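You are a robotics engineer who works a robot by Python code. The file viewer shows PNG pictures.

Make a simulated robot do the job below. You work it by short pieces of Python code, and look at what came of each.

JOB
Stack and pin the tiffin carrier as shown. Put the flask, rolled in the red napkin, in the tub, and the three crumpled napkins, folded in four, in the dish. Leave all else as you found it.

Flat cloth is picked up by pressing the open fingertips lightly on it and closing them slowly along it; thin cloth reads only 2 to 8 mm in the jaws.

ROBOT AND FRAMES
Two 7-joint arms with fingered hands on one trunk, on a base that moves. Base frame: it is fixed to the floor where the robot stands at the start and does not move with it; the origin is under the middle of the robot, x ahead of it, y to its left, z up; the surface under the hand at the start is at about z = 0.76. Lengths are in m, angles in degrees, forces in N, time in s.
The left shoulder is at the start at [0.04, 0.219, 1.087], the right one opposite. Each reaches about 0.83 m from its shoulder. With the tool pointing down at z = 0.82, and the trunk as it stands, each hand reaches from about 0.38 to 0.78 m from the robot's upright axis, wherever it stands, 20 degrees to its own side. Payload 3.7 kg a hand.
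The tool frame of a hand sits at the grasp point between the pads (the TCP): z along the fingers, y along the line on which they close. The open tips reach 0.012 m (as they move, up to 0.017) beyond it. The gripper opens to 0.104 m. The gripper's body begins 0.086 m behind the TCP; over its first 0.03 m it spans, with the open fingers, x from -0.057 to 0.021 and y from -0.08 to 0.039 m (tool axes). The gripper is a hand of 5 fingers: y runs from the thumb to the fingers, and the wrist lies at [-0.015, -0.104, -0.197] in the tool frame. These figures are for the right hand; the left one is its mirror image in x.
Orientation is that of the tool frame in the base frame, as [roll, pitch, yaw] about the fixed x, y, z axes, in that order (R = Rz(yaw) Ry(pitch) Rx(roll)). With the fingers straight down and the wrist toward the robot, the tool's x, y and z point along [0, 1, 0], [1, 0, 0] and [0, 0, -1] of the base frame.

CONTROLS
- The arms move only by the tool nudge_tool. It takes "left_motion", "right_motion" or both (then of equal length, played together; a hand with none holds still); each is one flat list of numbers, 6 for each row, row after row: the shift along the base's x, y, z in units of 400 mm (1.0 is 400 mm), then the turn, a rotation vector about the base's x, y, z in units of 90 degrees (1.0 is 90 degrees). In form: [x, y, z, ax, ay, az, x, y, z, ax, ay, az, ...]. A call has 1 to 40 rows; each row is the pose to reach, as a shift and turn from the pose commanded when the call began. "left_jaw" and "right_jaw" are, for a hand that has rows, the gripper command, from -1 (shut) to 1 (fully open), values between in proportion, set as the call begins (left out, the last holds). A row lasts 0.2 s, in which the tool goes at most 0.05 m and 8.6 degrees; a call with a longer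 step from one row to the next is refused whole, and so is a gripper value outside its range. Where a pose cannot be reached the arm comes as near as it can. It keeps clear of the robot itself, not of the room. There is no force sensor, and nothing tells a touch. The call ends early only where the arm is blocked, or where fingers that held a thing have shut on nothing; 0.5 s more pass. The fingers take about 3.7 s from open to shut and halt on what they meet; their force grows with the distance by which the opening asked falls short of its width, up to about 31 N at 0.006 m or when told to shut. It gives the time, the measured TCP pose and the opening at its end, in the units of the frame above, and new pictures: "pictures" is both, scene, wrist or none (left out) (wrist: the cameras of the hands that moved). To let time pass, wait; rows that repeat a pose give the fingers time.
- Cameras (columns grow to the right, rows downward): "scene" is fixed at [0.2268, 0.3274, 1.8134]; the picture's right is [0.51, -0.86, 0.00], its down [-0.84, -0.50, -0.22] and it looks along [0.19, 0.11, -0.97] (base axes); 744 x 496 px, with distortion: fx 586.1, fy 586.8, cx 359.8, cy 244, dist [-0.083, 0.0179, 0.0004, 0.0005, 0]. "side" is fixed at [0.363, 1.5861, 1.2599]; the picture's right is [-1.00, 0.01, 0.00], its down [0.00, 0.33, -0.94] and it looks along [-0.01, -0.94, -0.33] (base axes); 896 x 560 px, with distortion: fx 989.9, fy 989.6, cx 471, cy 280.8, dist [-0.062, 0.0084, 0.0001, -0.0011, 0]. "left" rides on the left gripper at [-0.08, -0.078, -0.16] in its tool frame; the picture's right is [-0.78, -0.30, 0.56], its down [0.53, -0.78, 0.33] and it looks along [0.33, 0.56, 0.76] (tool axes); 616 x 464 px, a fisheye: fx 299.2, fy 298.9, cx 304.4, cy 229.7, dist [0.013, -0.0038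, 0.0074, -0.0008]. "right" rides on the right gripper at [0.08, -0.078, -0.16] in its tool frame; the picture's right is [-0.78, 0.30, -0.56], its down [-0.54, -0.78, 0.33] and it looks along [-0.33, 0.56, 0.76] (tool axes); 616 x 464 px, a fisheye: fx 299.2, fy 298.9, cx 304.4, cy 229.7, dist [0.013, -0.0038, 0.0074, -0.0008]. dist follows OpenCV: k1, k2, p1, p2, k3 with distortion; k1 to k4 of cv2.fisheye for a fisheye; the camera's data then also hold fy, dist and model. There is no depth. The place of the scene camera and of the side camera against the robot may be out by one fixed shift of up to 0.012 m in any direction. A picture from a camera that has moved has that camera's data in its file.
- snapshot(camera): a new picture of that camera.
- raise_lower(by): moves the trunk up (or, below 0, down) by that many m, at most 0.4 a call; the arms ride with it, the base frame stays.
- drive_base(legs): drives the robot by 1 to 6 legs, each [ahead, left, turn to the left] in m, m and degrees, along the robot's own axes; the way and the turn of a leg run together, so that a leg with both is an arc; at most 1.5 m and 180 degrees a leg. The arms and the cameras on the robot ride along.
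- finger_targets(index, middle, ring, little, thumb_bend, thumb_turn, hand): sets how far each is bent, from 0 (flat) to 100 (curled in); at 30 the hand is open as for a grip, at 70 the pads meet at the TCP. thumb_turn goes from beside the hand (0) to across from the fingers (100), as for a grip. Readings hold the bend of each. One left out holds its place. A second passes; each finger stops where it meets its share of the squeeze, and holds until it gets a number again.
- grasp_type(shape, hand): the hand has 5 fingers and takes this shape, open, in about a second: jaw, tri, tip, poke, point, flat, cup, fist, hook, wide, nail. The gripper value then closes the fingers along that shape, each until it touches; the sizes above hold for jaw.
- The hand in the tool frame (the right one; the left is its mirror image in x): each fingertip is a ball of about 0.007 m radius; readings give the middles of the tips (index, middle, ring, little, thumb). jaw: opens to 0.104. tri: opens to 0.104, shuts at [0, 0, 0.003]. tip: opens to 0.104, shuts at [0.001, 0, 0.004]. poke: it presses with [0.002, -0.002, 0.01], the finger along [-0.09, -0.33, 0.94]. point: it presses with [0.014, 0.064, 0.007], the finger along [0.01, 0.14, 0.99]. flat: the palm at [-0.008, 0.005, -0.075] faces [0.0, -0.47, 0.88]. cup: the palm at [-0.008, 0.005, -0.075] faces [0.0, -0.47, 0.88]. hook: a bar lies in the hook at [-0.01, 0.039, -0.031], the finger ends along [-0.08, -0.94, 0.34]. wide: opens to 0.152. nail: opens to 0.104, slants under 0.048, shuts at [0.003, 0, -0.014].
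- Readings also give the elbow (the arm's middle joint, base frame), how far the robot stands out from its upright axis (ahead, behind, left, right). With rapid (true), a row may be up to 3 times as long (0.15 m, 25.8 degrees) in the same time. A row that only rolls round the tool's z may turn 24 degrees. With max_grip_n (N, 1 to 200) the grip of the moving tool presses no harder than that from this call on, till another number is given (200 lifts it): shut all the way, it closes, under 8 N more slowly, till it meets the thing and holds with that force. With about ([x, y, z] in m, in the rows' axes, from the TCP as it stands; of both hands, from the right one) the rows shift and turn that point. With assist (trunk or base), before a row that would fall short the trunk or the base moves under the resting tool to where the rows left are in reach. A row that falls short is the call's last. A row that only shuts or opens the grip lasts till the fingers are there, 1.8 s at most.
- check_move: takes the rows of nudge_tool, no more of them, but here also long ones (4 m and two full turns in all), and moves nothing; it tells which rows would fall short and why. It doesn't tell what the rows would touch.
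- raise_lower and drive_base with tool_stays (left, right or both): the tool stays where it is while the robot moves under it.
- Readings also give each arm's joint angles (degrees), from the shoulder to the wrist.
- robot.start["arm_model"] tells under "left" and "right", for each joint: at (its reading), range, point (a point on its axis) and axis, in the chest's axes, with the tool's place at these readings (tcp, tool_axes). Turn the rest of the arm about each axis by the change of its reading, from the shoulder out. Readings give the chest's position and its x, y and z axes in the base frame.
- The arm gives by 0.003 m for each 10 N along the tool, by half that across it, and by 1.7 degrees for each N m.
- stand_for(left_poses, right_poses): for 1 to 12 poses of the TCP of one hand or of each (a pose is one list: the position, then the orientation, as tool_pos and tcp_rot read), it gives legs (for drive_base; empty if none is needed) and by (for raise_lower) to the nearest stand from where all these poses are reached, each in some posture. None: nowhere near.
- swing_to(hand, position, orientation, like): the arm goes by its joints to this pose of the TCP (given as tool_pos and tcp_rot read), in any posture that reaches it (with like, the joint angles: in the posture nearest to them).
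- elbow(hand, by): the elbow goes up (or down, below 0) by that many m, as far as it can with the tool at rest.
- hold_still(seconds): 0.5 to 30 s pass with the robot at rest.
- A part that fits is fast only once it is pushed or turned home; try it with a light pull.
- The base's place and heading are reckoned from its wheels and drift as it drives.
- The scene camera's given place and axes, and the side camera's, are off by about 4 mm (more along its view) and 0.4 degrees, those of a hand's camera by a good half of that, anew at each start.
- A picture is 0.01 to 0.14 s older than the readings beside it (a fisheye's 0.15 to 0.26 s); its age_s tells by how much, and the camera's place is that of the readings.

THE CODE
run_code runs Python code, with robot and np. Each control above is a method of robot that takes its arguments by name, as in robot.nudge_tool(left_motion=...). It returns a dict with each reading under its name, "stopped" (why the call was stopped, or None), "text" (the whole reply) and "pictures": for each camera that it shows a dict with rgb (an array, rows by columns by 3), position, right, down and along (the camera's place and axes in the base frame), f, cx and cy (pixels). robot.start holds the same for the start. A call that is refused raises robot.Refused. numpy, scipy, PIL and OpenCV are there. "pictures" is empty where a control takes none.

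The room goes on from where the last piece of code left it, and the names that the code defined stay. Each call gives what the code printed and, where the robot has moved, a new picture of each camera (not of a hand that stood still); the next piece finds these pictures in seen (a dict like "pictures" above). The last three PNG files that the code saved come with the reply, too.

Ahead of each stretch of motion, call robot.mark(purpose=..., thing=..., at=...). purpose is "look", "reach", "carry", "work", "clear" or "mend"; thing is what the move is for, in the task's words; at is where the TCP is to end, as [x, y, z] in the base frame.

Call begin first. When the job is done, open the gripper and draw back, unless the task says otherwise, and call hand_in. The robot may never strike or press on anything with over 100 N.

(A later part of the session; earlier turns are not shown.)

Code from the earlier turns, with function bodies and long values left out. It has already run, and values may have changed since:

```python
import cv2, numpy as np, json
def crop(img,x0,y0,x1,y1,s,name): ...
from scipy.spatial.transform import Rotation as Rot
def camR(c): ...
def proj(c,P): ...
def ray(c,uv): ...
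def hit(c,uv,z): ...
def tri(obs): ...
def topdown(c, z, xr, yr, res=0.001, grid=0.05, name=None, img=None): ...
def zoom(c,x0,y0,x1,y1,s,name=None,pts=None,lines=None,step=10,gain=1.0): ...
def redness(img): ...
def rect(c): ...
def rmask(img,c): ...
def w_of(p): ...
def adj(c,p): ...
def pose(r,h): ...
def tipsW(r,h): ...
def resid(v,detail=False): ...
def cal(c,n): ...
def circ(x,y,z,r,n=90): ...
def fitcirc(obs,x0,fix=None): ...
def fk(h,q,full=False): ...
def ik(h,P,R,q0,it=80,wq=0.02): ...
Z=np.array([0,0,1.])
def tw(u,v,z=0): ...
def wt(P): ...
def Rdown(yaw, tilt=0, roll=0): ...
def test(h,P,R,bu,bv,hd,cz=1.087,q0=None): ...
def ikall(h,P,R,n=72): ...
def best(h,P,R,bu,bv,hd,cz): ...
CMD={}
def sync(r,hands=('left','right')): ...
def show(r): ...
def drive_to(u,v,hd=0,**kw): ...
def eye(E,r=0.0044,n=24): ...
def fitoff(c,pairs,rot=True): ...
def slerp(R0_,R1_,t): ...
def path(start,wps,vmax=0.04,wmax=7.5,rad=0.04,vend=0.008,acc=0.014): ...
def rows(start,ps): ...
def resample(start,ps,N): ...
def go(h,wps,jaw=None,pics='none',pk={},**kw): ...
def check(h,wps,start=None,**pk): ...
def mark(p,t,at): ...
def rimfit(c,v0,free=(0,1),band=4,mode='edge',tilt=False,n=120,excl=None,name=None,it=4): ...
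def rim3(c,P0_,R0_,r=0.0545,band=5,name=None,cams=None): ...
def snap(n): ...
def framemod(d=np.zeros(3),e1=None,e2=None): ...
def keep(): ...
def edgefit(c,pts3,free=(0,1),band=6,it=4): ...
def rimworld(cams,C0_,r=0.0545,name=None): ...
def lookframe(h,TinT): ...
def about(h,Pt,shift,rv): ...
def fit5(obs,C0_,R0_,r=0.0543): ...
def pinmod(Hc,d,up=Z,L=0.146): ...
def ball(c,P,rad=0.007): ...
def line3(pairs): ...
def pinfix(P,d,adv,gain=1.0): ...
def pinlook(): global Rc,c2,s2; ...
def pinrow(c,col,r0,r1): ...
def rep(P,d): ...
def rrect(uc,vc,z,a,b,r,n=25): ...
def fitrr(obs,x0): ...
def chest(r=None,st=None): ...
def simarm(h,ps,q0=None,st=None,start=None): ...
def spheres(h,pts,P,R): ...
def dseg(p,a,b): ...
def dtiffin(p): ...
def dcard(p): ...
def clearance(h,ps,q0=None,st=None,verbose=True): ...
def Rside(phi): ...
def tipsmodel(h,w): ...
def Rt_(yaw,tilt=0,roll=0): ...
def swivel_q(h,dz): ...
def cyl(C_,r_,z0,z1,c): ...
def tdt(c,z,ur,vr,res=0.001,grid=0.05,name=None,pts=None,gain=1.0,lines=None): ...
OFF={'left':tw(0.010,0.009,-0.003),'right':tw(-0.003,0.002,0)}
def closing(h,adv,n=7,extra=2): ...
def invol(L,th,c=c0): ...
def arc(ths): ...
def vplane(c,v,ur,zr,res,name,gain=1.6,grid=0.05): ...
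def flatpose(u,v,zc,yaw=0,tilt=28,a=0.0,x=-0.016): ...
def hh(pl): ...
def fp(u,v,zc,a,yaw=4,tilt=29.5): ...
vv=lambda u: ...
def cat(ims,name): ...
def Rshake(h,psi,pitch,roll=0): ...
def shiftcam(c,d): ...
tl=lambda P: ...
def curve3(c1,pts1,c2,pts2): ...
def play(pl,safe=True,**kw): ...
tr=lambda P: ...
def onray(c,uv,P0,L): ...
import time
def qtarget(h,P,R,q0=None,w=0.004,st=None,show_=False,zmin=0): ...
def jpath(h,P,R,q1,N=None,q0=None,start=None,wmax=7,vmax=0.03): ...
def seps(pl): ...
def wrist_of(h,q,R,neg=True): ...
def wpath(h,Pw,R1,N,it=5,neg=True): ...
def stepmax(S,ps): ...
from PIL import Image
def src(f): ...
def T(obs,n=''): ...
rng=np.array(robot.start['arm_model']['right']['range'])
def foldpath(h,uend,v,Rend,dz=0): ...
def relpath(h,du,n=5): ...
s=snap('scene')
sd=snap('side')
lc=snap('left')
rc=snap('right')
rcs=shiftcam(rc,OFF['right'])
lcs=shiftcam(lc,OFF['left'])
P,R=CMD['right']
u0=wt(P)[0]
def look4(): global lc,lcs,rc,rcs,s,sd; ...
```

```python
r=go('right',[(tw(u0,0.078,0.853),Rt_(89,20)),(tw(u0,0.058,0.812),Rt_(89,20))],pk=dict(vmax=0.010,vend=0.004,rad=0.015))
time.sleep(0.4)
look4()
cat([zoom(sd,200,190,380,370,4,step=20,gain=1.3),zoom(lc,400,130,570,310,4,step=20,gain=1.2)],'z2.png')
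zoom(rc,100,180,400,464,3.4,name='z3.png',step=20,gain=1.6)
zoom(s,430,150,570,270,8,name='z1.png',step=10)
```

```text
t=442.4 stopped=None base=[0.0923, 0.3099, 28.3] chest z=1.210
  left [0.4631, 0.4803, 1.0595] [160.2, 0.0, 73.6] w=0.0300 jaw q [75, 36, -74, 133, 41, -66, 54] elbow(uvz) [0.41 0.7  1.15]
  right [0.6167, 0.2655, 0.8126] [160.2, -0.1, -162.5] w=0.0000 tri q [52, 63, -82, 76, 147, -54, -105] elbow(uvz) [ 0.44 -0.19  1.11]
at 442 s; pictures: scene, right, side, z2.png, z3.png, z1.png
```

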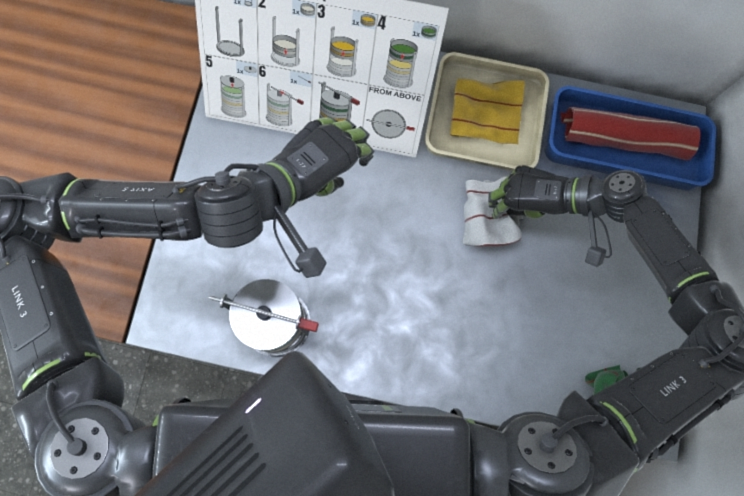

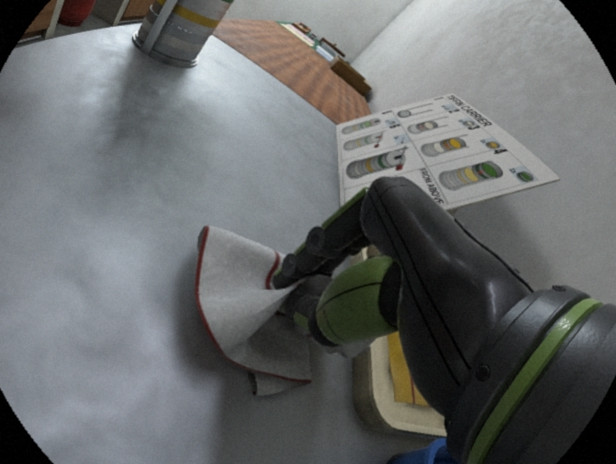

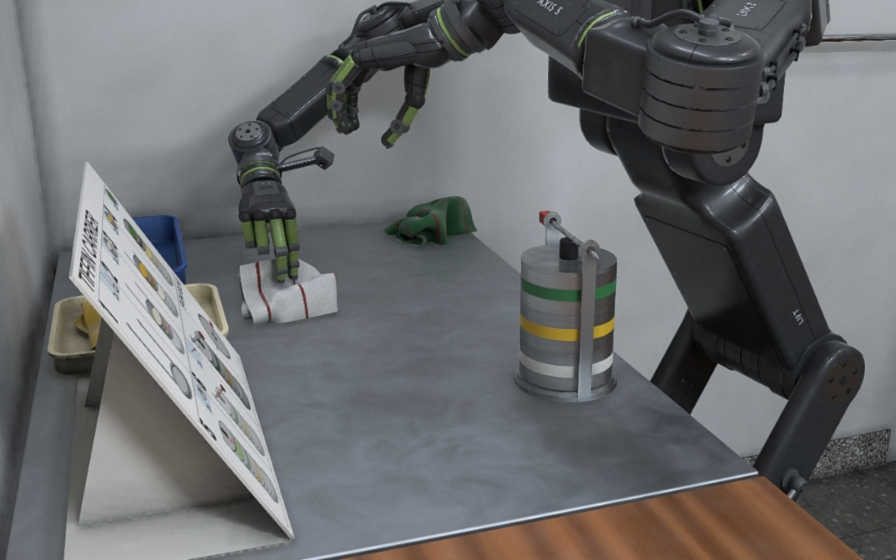

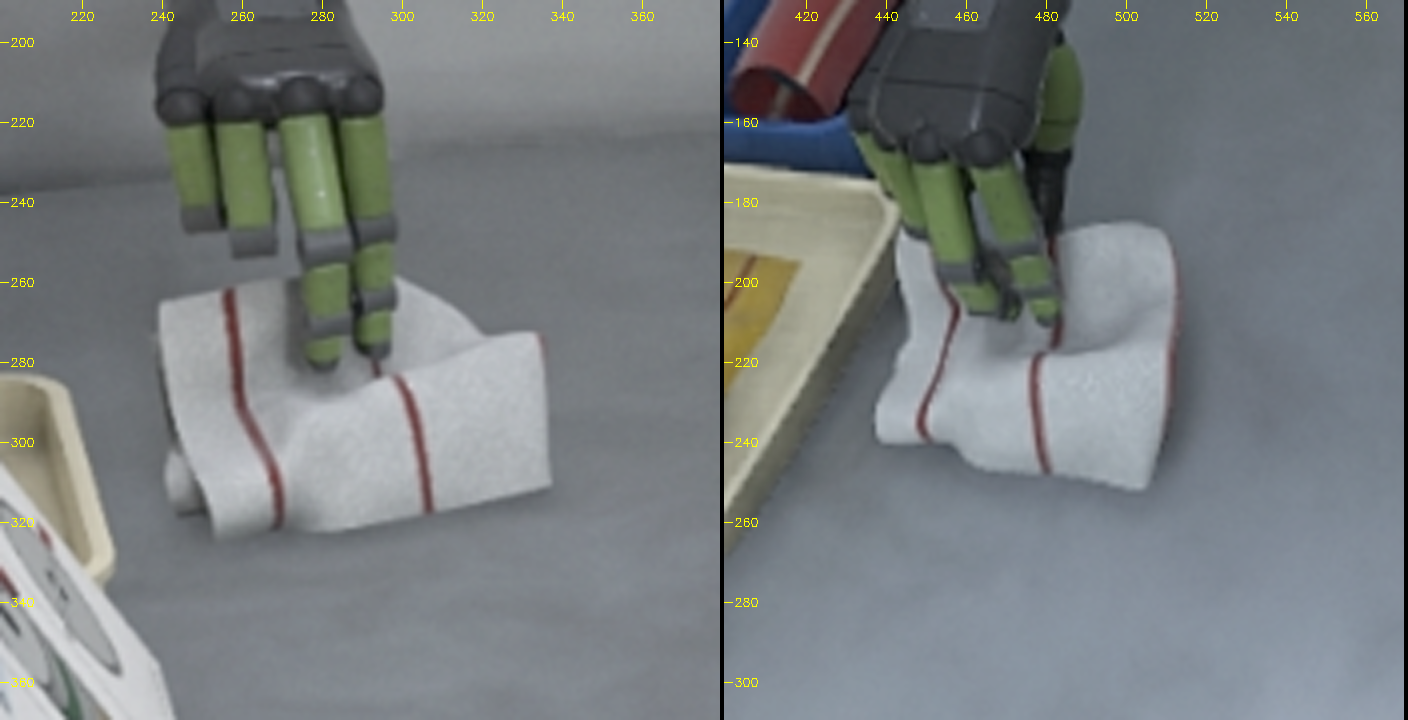

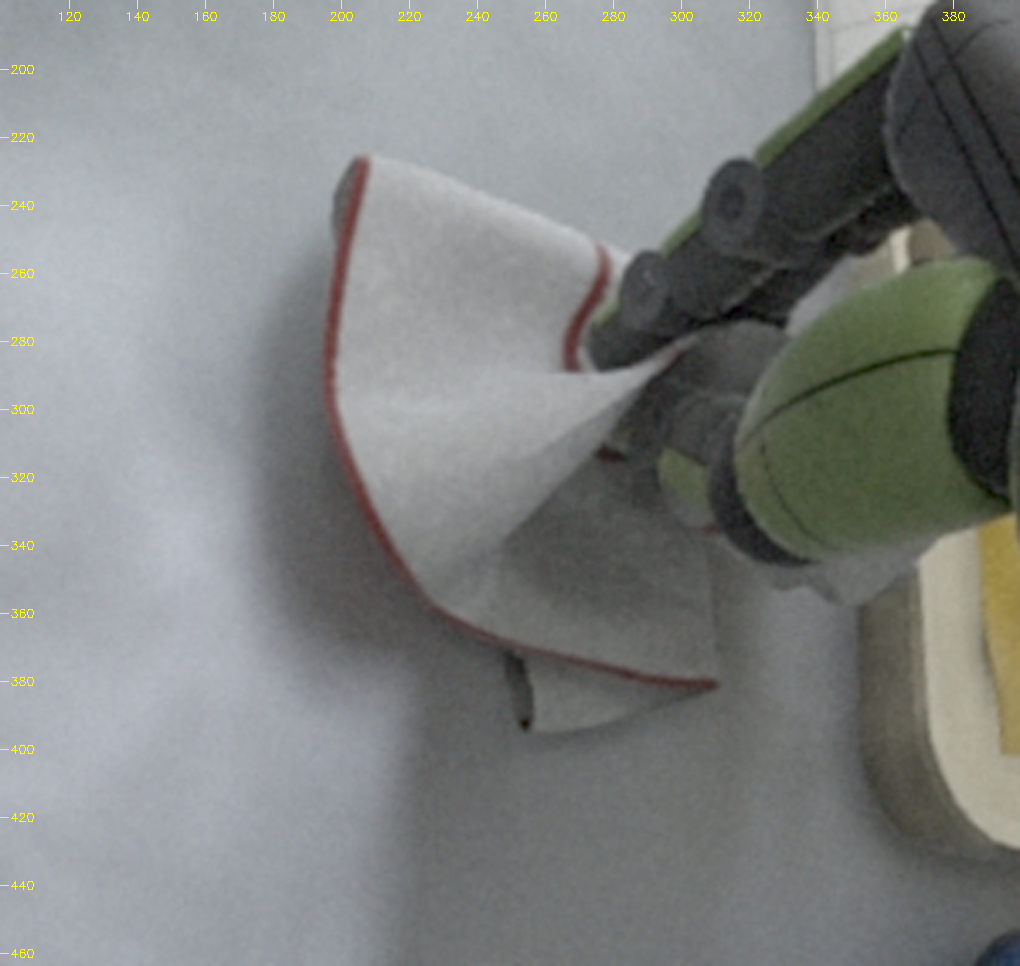

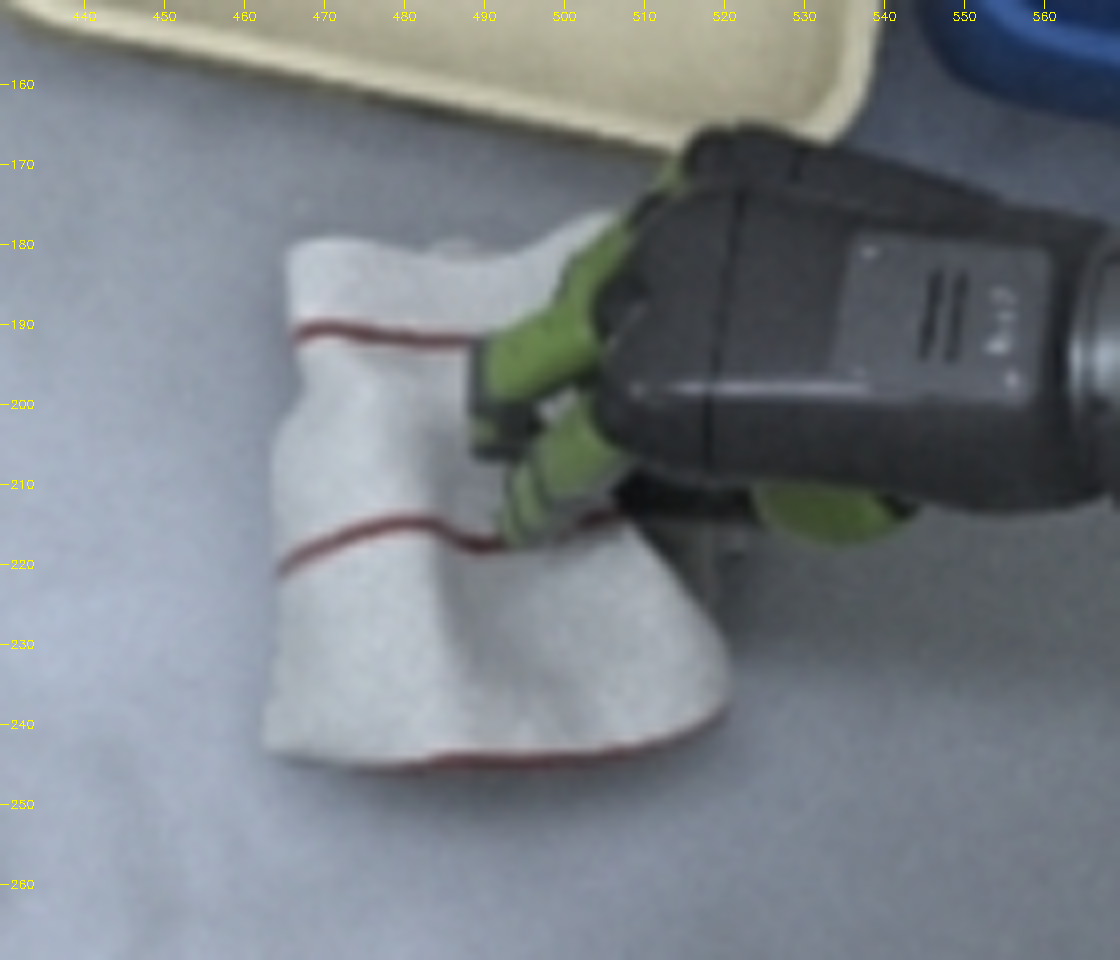

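```python
for (u,v,z) in ((0.64,0.06,1.14),(0.66,0.10,1.12),(0.60,0.10,1.12)):
  for yaw,tilt in ((100,0),(125,0),(125,-15),(150,-10)):
    ps=path(CMD['right'],[(tw(0.665,0.06,0.95),Rt_(92,10)),(tw(u,v,z),Rt_(yaw,tilt))],vmax=0.03)
    res,sim=clearance('right',ps,verbose=False); Q=np.array([x[0] for x in sim])
    print((u,v,z),yaw,tilt,'wall',res['wall'][0],'err %.3f'%max(x[1] for x in sim),np.round(Q[-1]).astype(int),'margin %.0f'%np.minimum(Q-rng[:,0],rng[:,1]-Q).min())
rngL=np.array(robot.start['arm_model']['left']['range'])
for (u,v,z) in ((0.68,0.11,1.03),(0.64,0.15,1.03)):
  for psi in (-110,-125,-140):
    R=Rshake('left',psi,24,0); G=tw(u,v,z)
    ps=path(CMD['left'],[(G-R[:,2]*0.08,R),(G,R)])
    res,sim=clearance('left',ps,verbose=False); Q=np.array([x[0] for x in sim])
    print('L',(u,v,z),psi,res['card'],res['tiffin'],'err %.3f'%max(x[1] for x in sim),np.round(Q[-1]).astype(int),'margin %.0f'%np.minimum(Q-rngL[:,0],rngL[:,1]-Q).min())
```

```text
(0.64, 0.06, 1.14) 100 0 wall 0.061 err 0.000 [ 98  67 -77  97 127 -89 -53] margin 19
(0.64, 0.06, 1.14) 125 0 wall 0.063 err 0.000 [  98   59  -77   88  131 -103  -74] margin 12
(0.64, 0.06, 1.14) 125 -15 wall 0.063 err 0.000 [ 102   57  -79   96  121 -103  -68] margin 12
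(0.64, 0.06, 1.14) 150 -10 wall 0.063 err 0.000 [ 100   53  -78   90  125 -113  -91] margin 2
(0.66, 0.1, 1.12) 100 0 wall 0.064 err 0.000 [ 97  61 -79  95 124 -84 -52] margin 19
(0.66, 0.1, 1.12) 125 0 wall 0.064 err 0.000 [ 96  53 -79  85 129 -98 -74] margin 17
(0.66, 0.1, 1.12) 125 -15 wall 0.064 err 0.000 [101  51 -81  92 119 -99 -67] margin 16
(0.66, 0.1, 1.12) 150 -10 wall 0.064 err 0.000 [  99   46  -80   85  123 -109  -91] margin 6
(0.6, 0.1, 1.12) 100 0 wall 0.06 err 0.000 [ 97  68 -77 110 125 -81 -45] margin 19
(0.6, 0.1, 1.12) 125 0 wall 0.063 err 0.000 [ 96  61 -77 101 131 -94 -67] margin 19
(0.6, 0.1, 1.12) 125 -15 wall 0.063 err 0.000 [101  57 -79 107 121 -96 -58] margin 19
(0.6, 0.1, 1.12) 150 -10 wall 0.063 err 0.000 [  98   53  -78  101  127 -105  -82] margin 10
L (0.68, 0.11, 1.03) -110 (0.129, 'knuckle', 10) (0.071, 'elbow', 12) err 0.000 [ 60   7 -69  80  86 -33  44] margin 15
L (0.68, 0.11, 1.03) -125 (0.105, 'knuckle', 9) (0.079, 'elbow', 12) err 0.000 [ 63  -1 -64  61 111 -49  13] margin 16
L (0.68, 0.11, 1.03) -140 (0.089, 'knuckle', 10) (0.124, 'elbow', 13) err 0.011 [ 70 -14 -61  29 122 -72 -10] margin 4
L (0.64, 0.15, 1.03) -110 (0.163, 'knuckle', 10) (0.09, 'elbow', 12) err 0.000 [ 58  17 -70  94  82 -31  53] margin 15
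L (0.64, 0.15, 1.03) -125 (0.14, 'knuckle', 9) (0.082, 'elbow', 12) err 0.000 [ 60  11 -67  79 110 -46  19] margin 16
L (0.64, 0.15, 1.03) -140 (0.12, 'knuckle', 10) (0.089, 'elbow', 13) err 0.000 [ 64   2 -65  58 122 -65   0] margin 16
at 442 s; pictures: none, as the robot has not moved
```

```python
ps=path(CMD['right'],[(tw(0.665,0.06,0.95),Rt_(95,8)),(tw(0.635,0.085,1.16),Rt_(128,-5))],vmax=0.028,vend=0.004,acc=0.008,rad=0.06)
print(hh({'right':ps}))
mark('mend','white napkin (lift it to take a corner again)',ps[-1][0])
r=play({'right':ps})
time.sleep(1.5)
look4()
cat([zoom(sd,220,0,400,180,5,step=20,gain=1.3),zoom(s,430,60,590,220,5,step=20)],'z2.png')
zoom(rc,100,180,400,464,3.4,name='z3.png',step=20,gain=1.6)
Image.fromarray(lc['rgb']).resize((1232,928)).save('z1.png')
```

```text
(0.172, 'knuckle', 'knuckle', 12)
t=446.5 stopped=None base=[0.0923, 0.3099, 28.3] chest z=1.209
  left [0.4629, 0.4804, 1.0594] [160.2, 0.0, 73.6] w=0.0300 jaw q [75, 36, -74, 133, 41, -66, 54] elbow(uvz) [0.41 0.7  1.15]
  right [0.5764, 0.2811, 1.1594] [-175.2, -0.1, -123.5] w=0.0000 tri q [100, 55, -75, 90, 129, -105, -70] elbow(uvz) [ 0.5  -0.16  1.25]
at 449 s; pictures: scene, right, side, z2.png, z3.png, z1.png
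```

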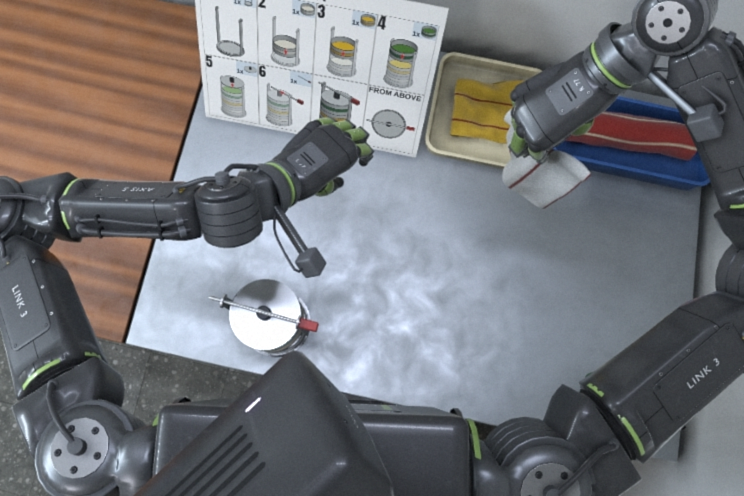

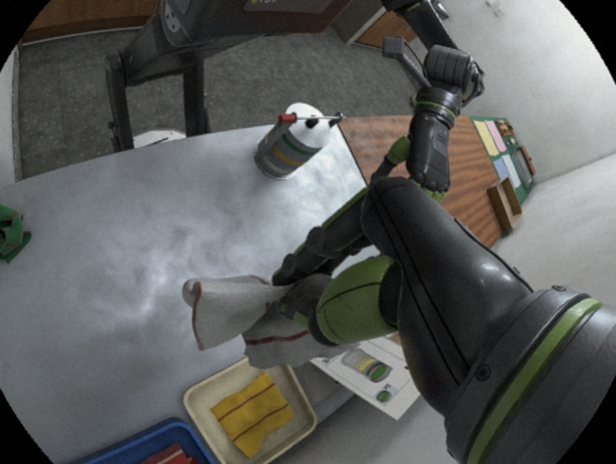

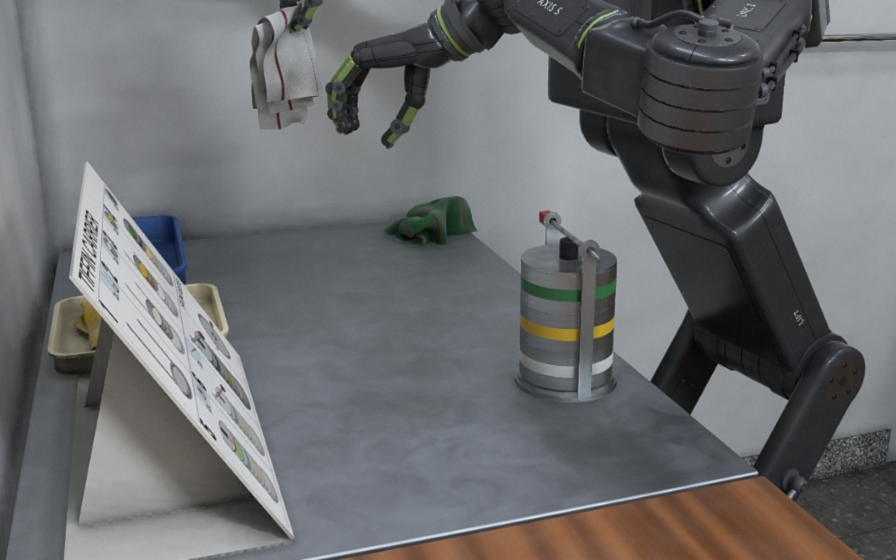

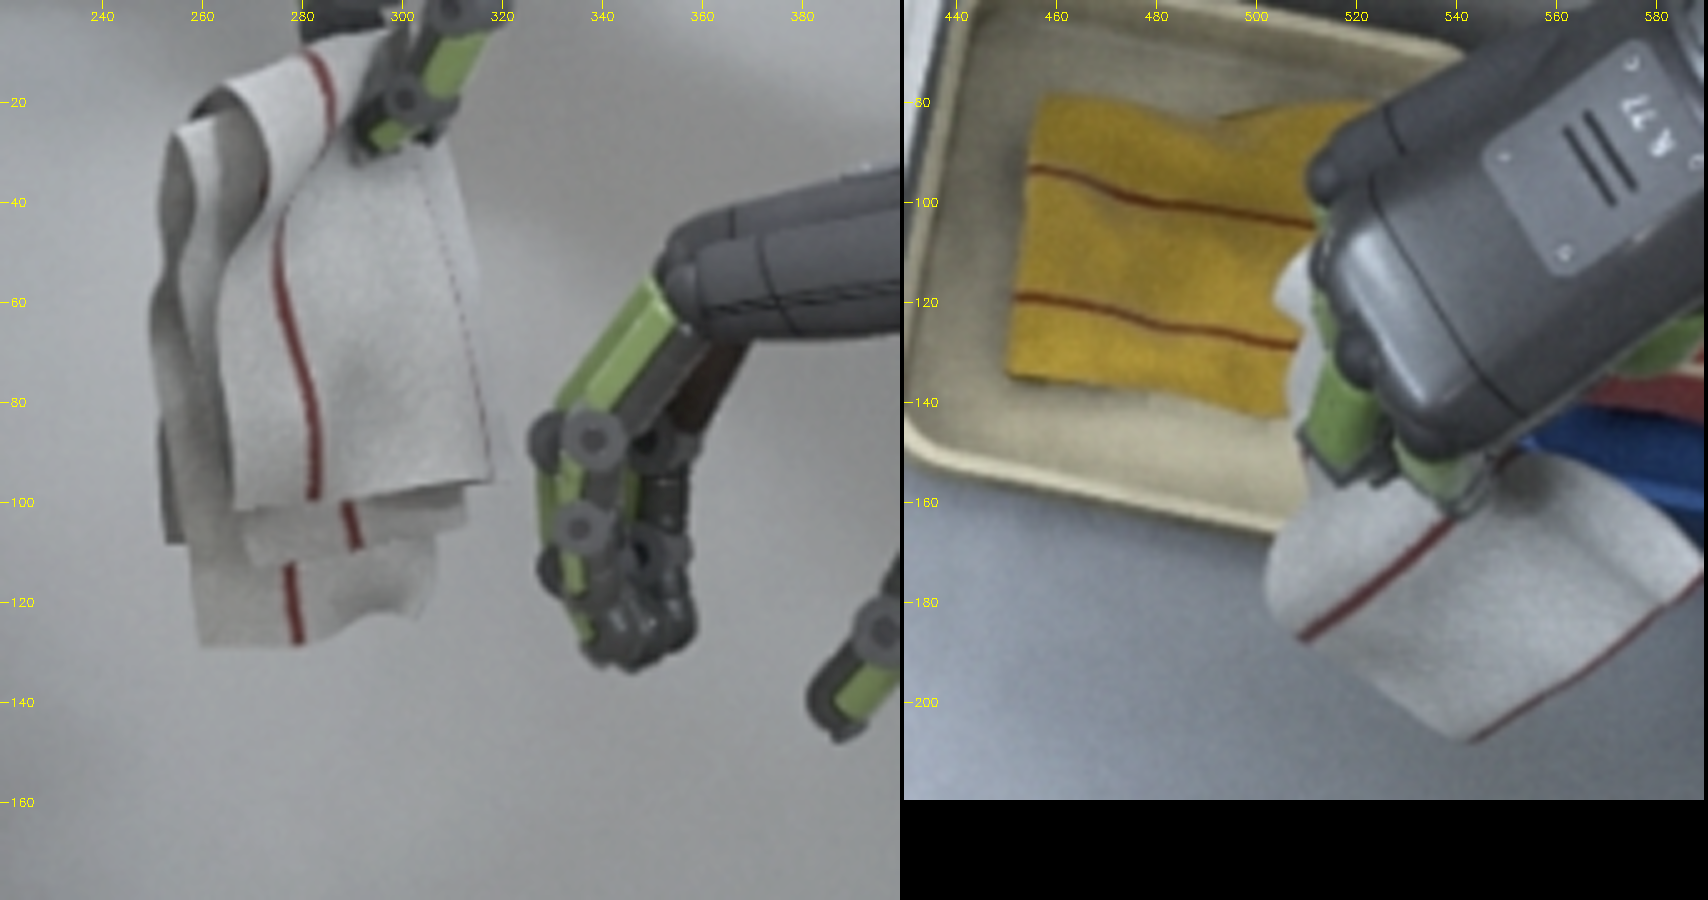

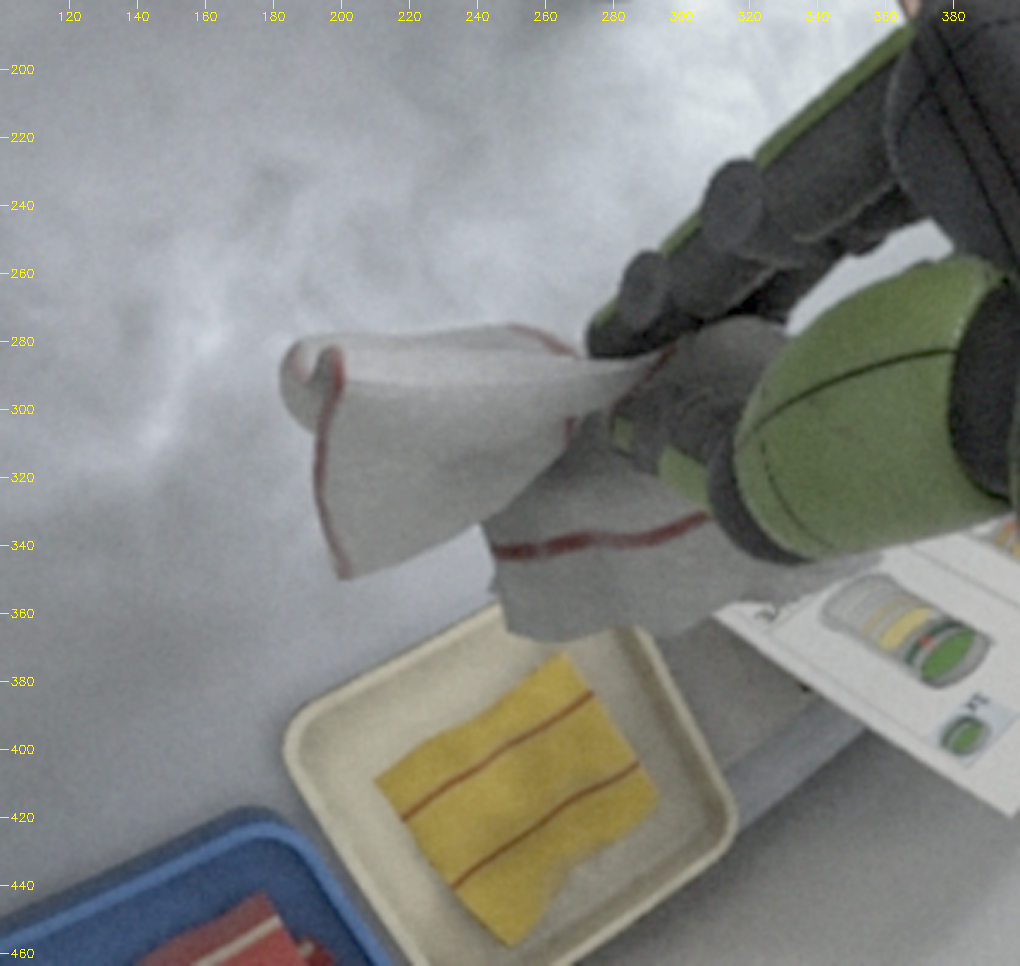

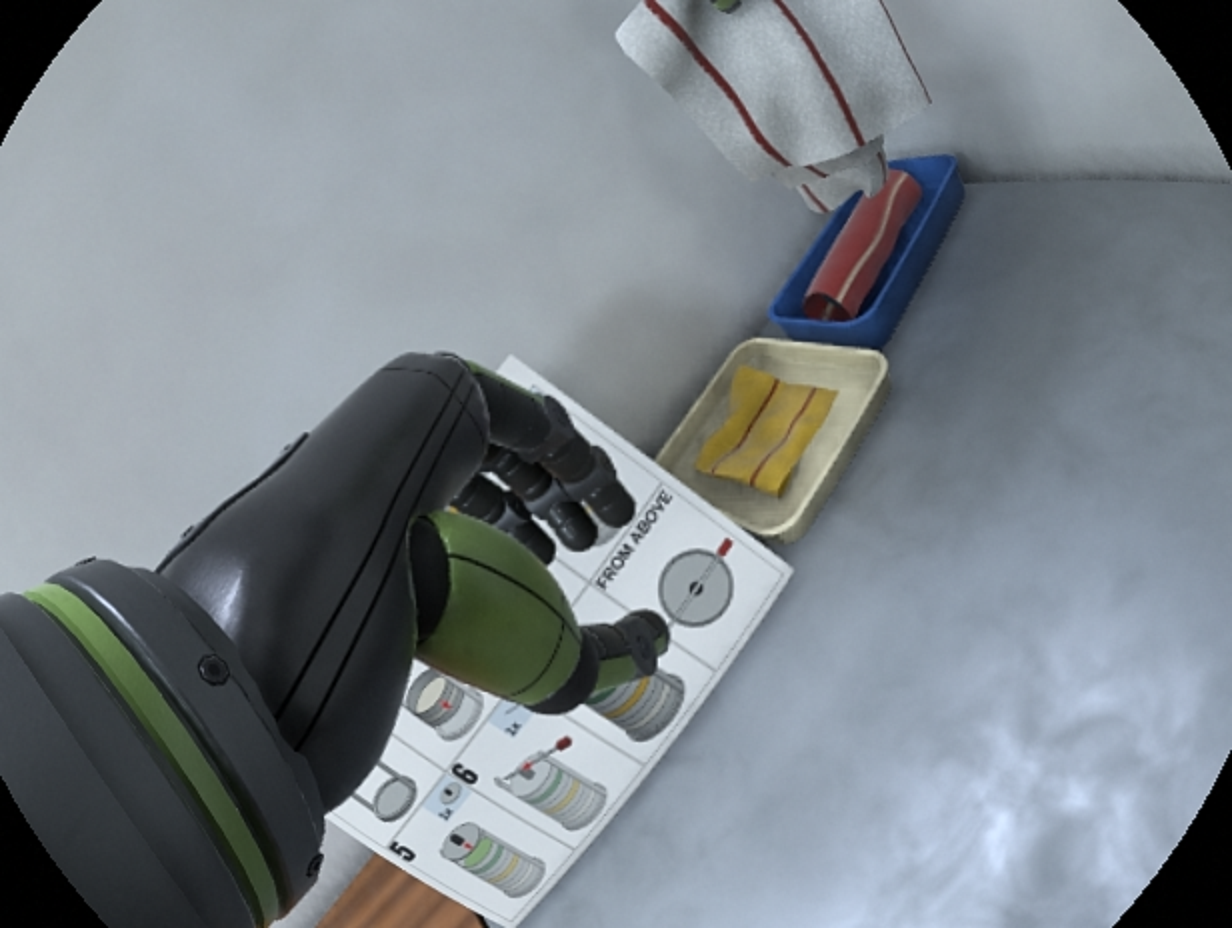

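```python
zoom(lc,340,40,470,130,8,name='z1.png',step=10,gain=1.2)
zoom(sd,240,60,330,140,11,name='z2.png',step=10,gain=1.2)
zoom(rc,225,310,365,390,8,name='z3.png',step=10,gain=1.6)
```

```text
at 449 s; pictures: z1.png, z2.png, z3.png
```

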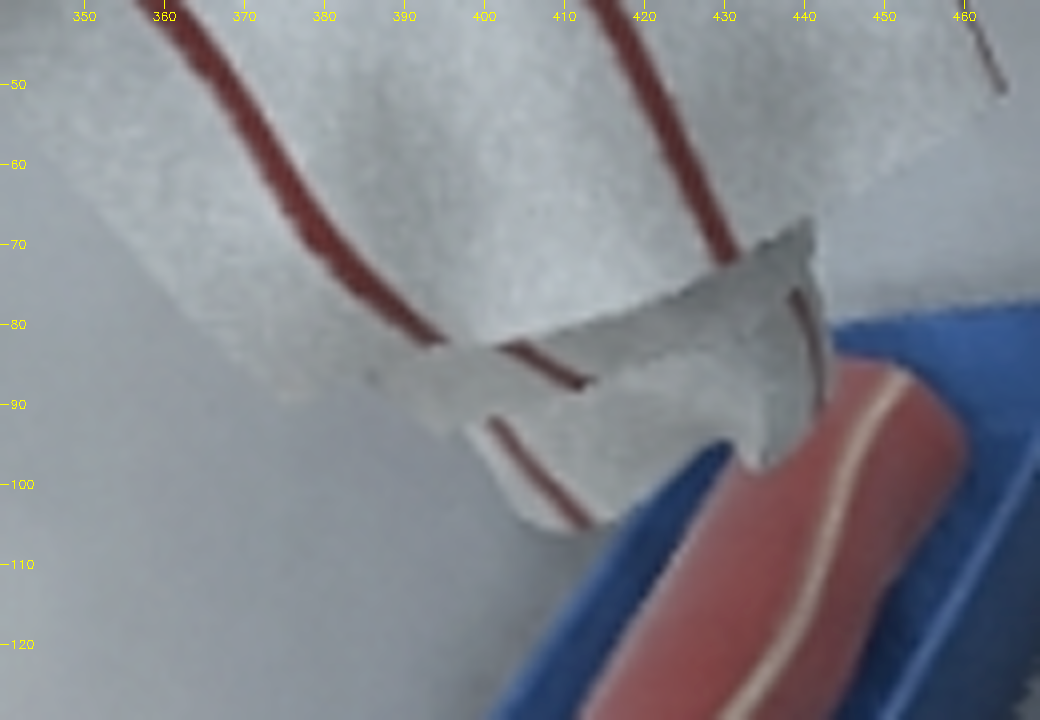

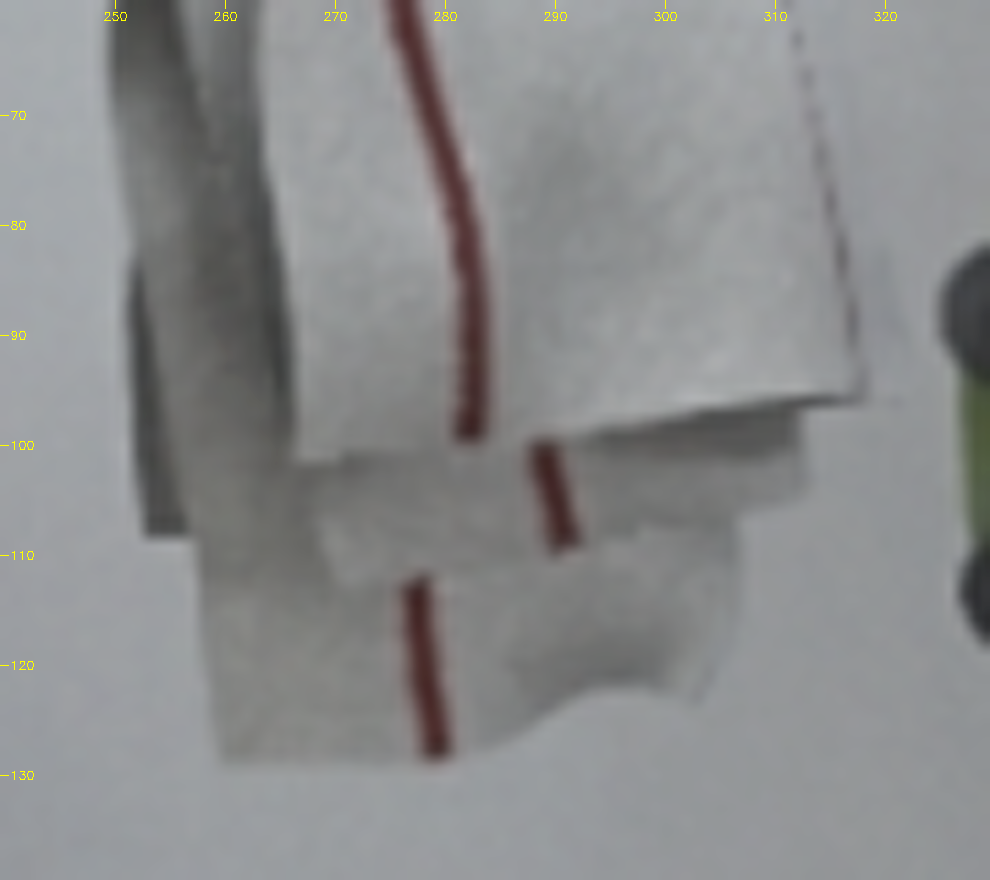

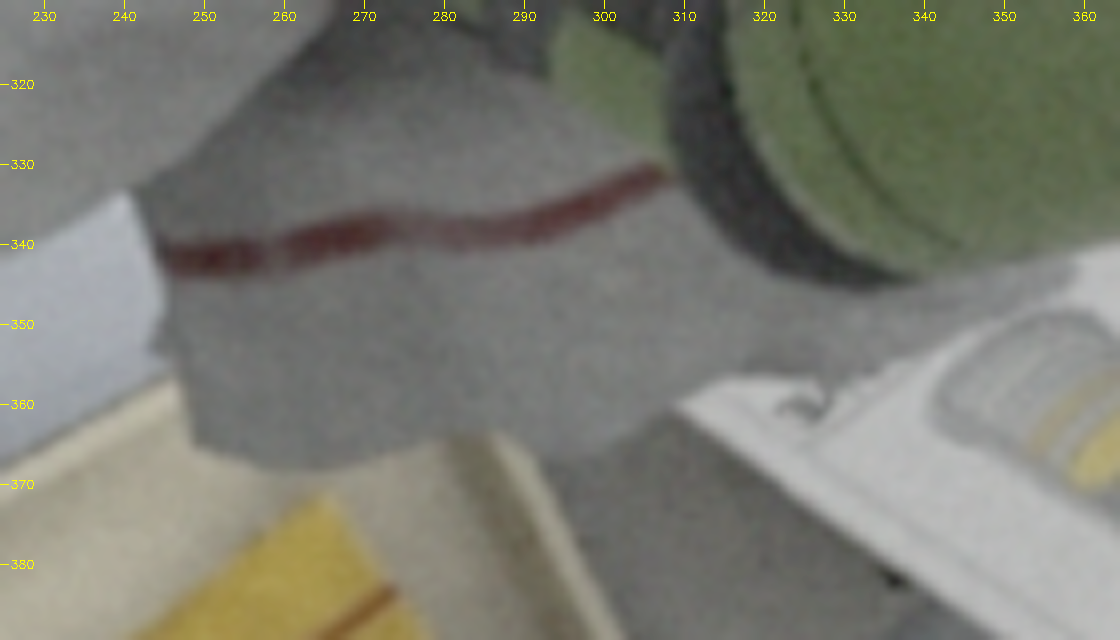

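```python
T([(sd,(266.5,101.5)),(lcs,(376,91))],'outer short corner')
T([(sd,(282,99.5)),(lcs,(394,82))],'outer short stripe')
T([(sd,(270,112.5)),(lcs,(395.5,94))],'inner short corner')
T([(sd,(291,109.5)),(lcs,(412.5,87.5))],'inner short stripe')
T([(sd,(279,128.5)),(lcs,(413,105.5))],'inner long stripe')
T([(sd,(259.5,129)),(lcs,(404,102))],'inner long corner?')
T([(sd,(259.5,129)),(rcs,(243,353))],'inner long corner (r)')
T([(sd,(252.8,108.5)),(rcs,(249,365))],'outer long corner')
T([(sd,(317.5,95.5)),(lcs,(465,51)),(s,(542.5,207.5))],'short crease end')
T([(s,(509,187)),(lcs,(431,72))],'short stripe 2 end')
```

```text
outer short corner [0.6815 0.1038 1.0604] [[0.1, 0.1], [-0.1, -0.1]]
outer short stripe [0.6604 0.0937 1.0609] [[-0.1, -0.3], [0.3, 0.3]]
inner short corner [0.6755 0.0866 1.0428] [[0.2, 0.5], [-0.4, -0.5]]
inner short stripe [0.6484 0.0859 1.046 ] [[-0.2, -0.3], [0.3, 0.4]]
inner long stripe [0.6648 0.0825 1.0209] [[0.0, 0.0], [-0.0, -0.0]]
inner long corner? [0.6883 0.0685 1.0188] [[0.2, 0.5], [-0.3, -0.4]]
inner long corner (r) [0.6887 0.0706 1.0198] [[0.1, 0.0], [0.0, 0.1]]
outer long corner [0.695  0.063  1.0462] [[-0.2, -0.0], [-0.1, -0.2]]
short crease end [0.6004 0.0367 1.0536] [[2.3, 0.4], [-1.7, 0.9], [1.5, -0.7]]
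short stripe 2 end [0.6142 0.09   1.0629] [[0.2, 0.5], [-0.8, 0.2]]
at 449 s; pictures: none, as the robot has not moved
```

```python
P,R=CMD['right']
Rz_=Rot.from_euler('z',11,degrees=True).as_matrix()
Pn=tw(0.608,0.125,1.16)
K=Pn+OFF['right']+Rz_@(tw(0.6815,0.1038,1.0604)-P-OFF['right']); print('corner',wt(K))
RL=Rshake('left',-138,20,0)
G=K+RL[:,2]*0.012+Z*0.014-OFF['left']
pl={'right':path(CMD['right'],[(Pn,Rz_@R)],vmax=0.008,vend=0.002),
    'left':path(CMD['left'],[(tw(0.68,0.27,1.09),slerp(CMD['left'][1],RL,0.6)),(G-RL[:,2]*0.06,RL)],vmax=0.03,vend=0.004,rad=0.04)}
print({h:len(p) for h,p in pl.items()},hh(pl))
for h in pl: clearance(h,pl[h])
mark('mend','white napkin (take a corner again)',G)
r=play(pl,jaw={'left':0.02/0.052-1})
time.sleep(1.0)
look4()
tp=np.array(tipsW(r,'left'))+OFF['left']
zoom(lc,240,120,460,380,4,name='z1.png',step=20,gain=1.2,pts=[proj(lcs,K)])
cat([zoom(sd,220,10,340,150,6,step=20,gain=1.3,pts=[proj(sd,K)]),zoom(s,430,90,570,230,6,step=20,pts=[proj(s,K)])],'z2.png')
zoom(rc,200,250,420,440,5,name='z3.png',step=20,gain=1.6,pts=[proj(rcs,K)])
```

```text
corner [0.6498 0.1531 1.0604]
{'right': 7, 'left': 11} (0.051, 'tips', 'tips', 10)
right clear {'tiffin': (0.361, 'knuckle', 6), 'wall': (0.127, 'elbow', 0), 'card': (0.316, 'knuckle', 0), 'table': (0.407, 'upper', 0)} ikerr 0.000 end q [100, 49, -75, 94, 131, -104, -71] elbow [ 0.52 -0.14  1.25]
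left clear {'tiffin': (0.126, 'elbow', 10), 'wall': (0.541, 'knuckle', 10), 'card': (0.141, 'knuckle', 10), 'table': (0.289, 'elbow', 10)} ikerr 0.000 end q [71, 2, -61, 51, 127, -71, 3] elbow [0.49 0.53 1.12]
t=452.3 stopped=None base=[0.0922, 0.3099, 28.3] chest z=1.210
  left [0.5861, 0.3863, 1.0948] [-178.9, 69.8, 61.3] w=0.0171 jaw q [70, 1, -58, 51, 124, -72, 4] elbow(uvz) [0.49 0.52 1.11]
  right [0.5378, 0.31, 1.1604] [-175.1, 0.1, -112.7] w=0.0000 tri q [99, 50, -74, 95, 131, -105, -71] elbow(uvz) [ 0.52 -0.14  1.25]
at 453 s; pictures: scene, right, left, side, z1.png, z2.png, z3.png
```

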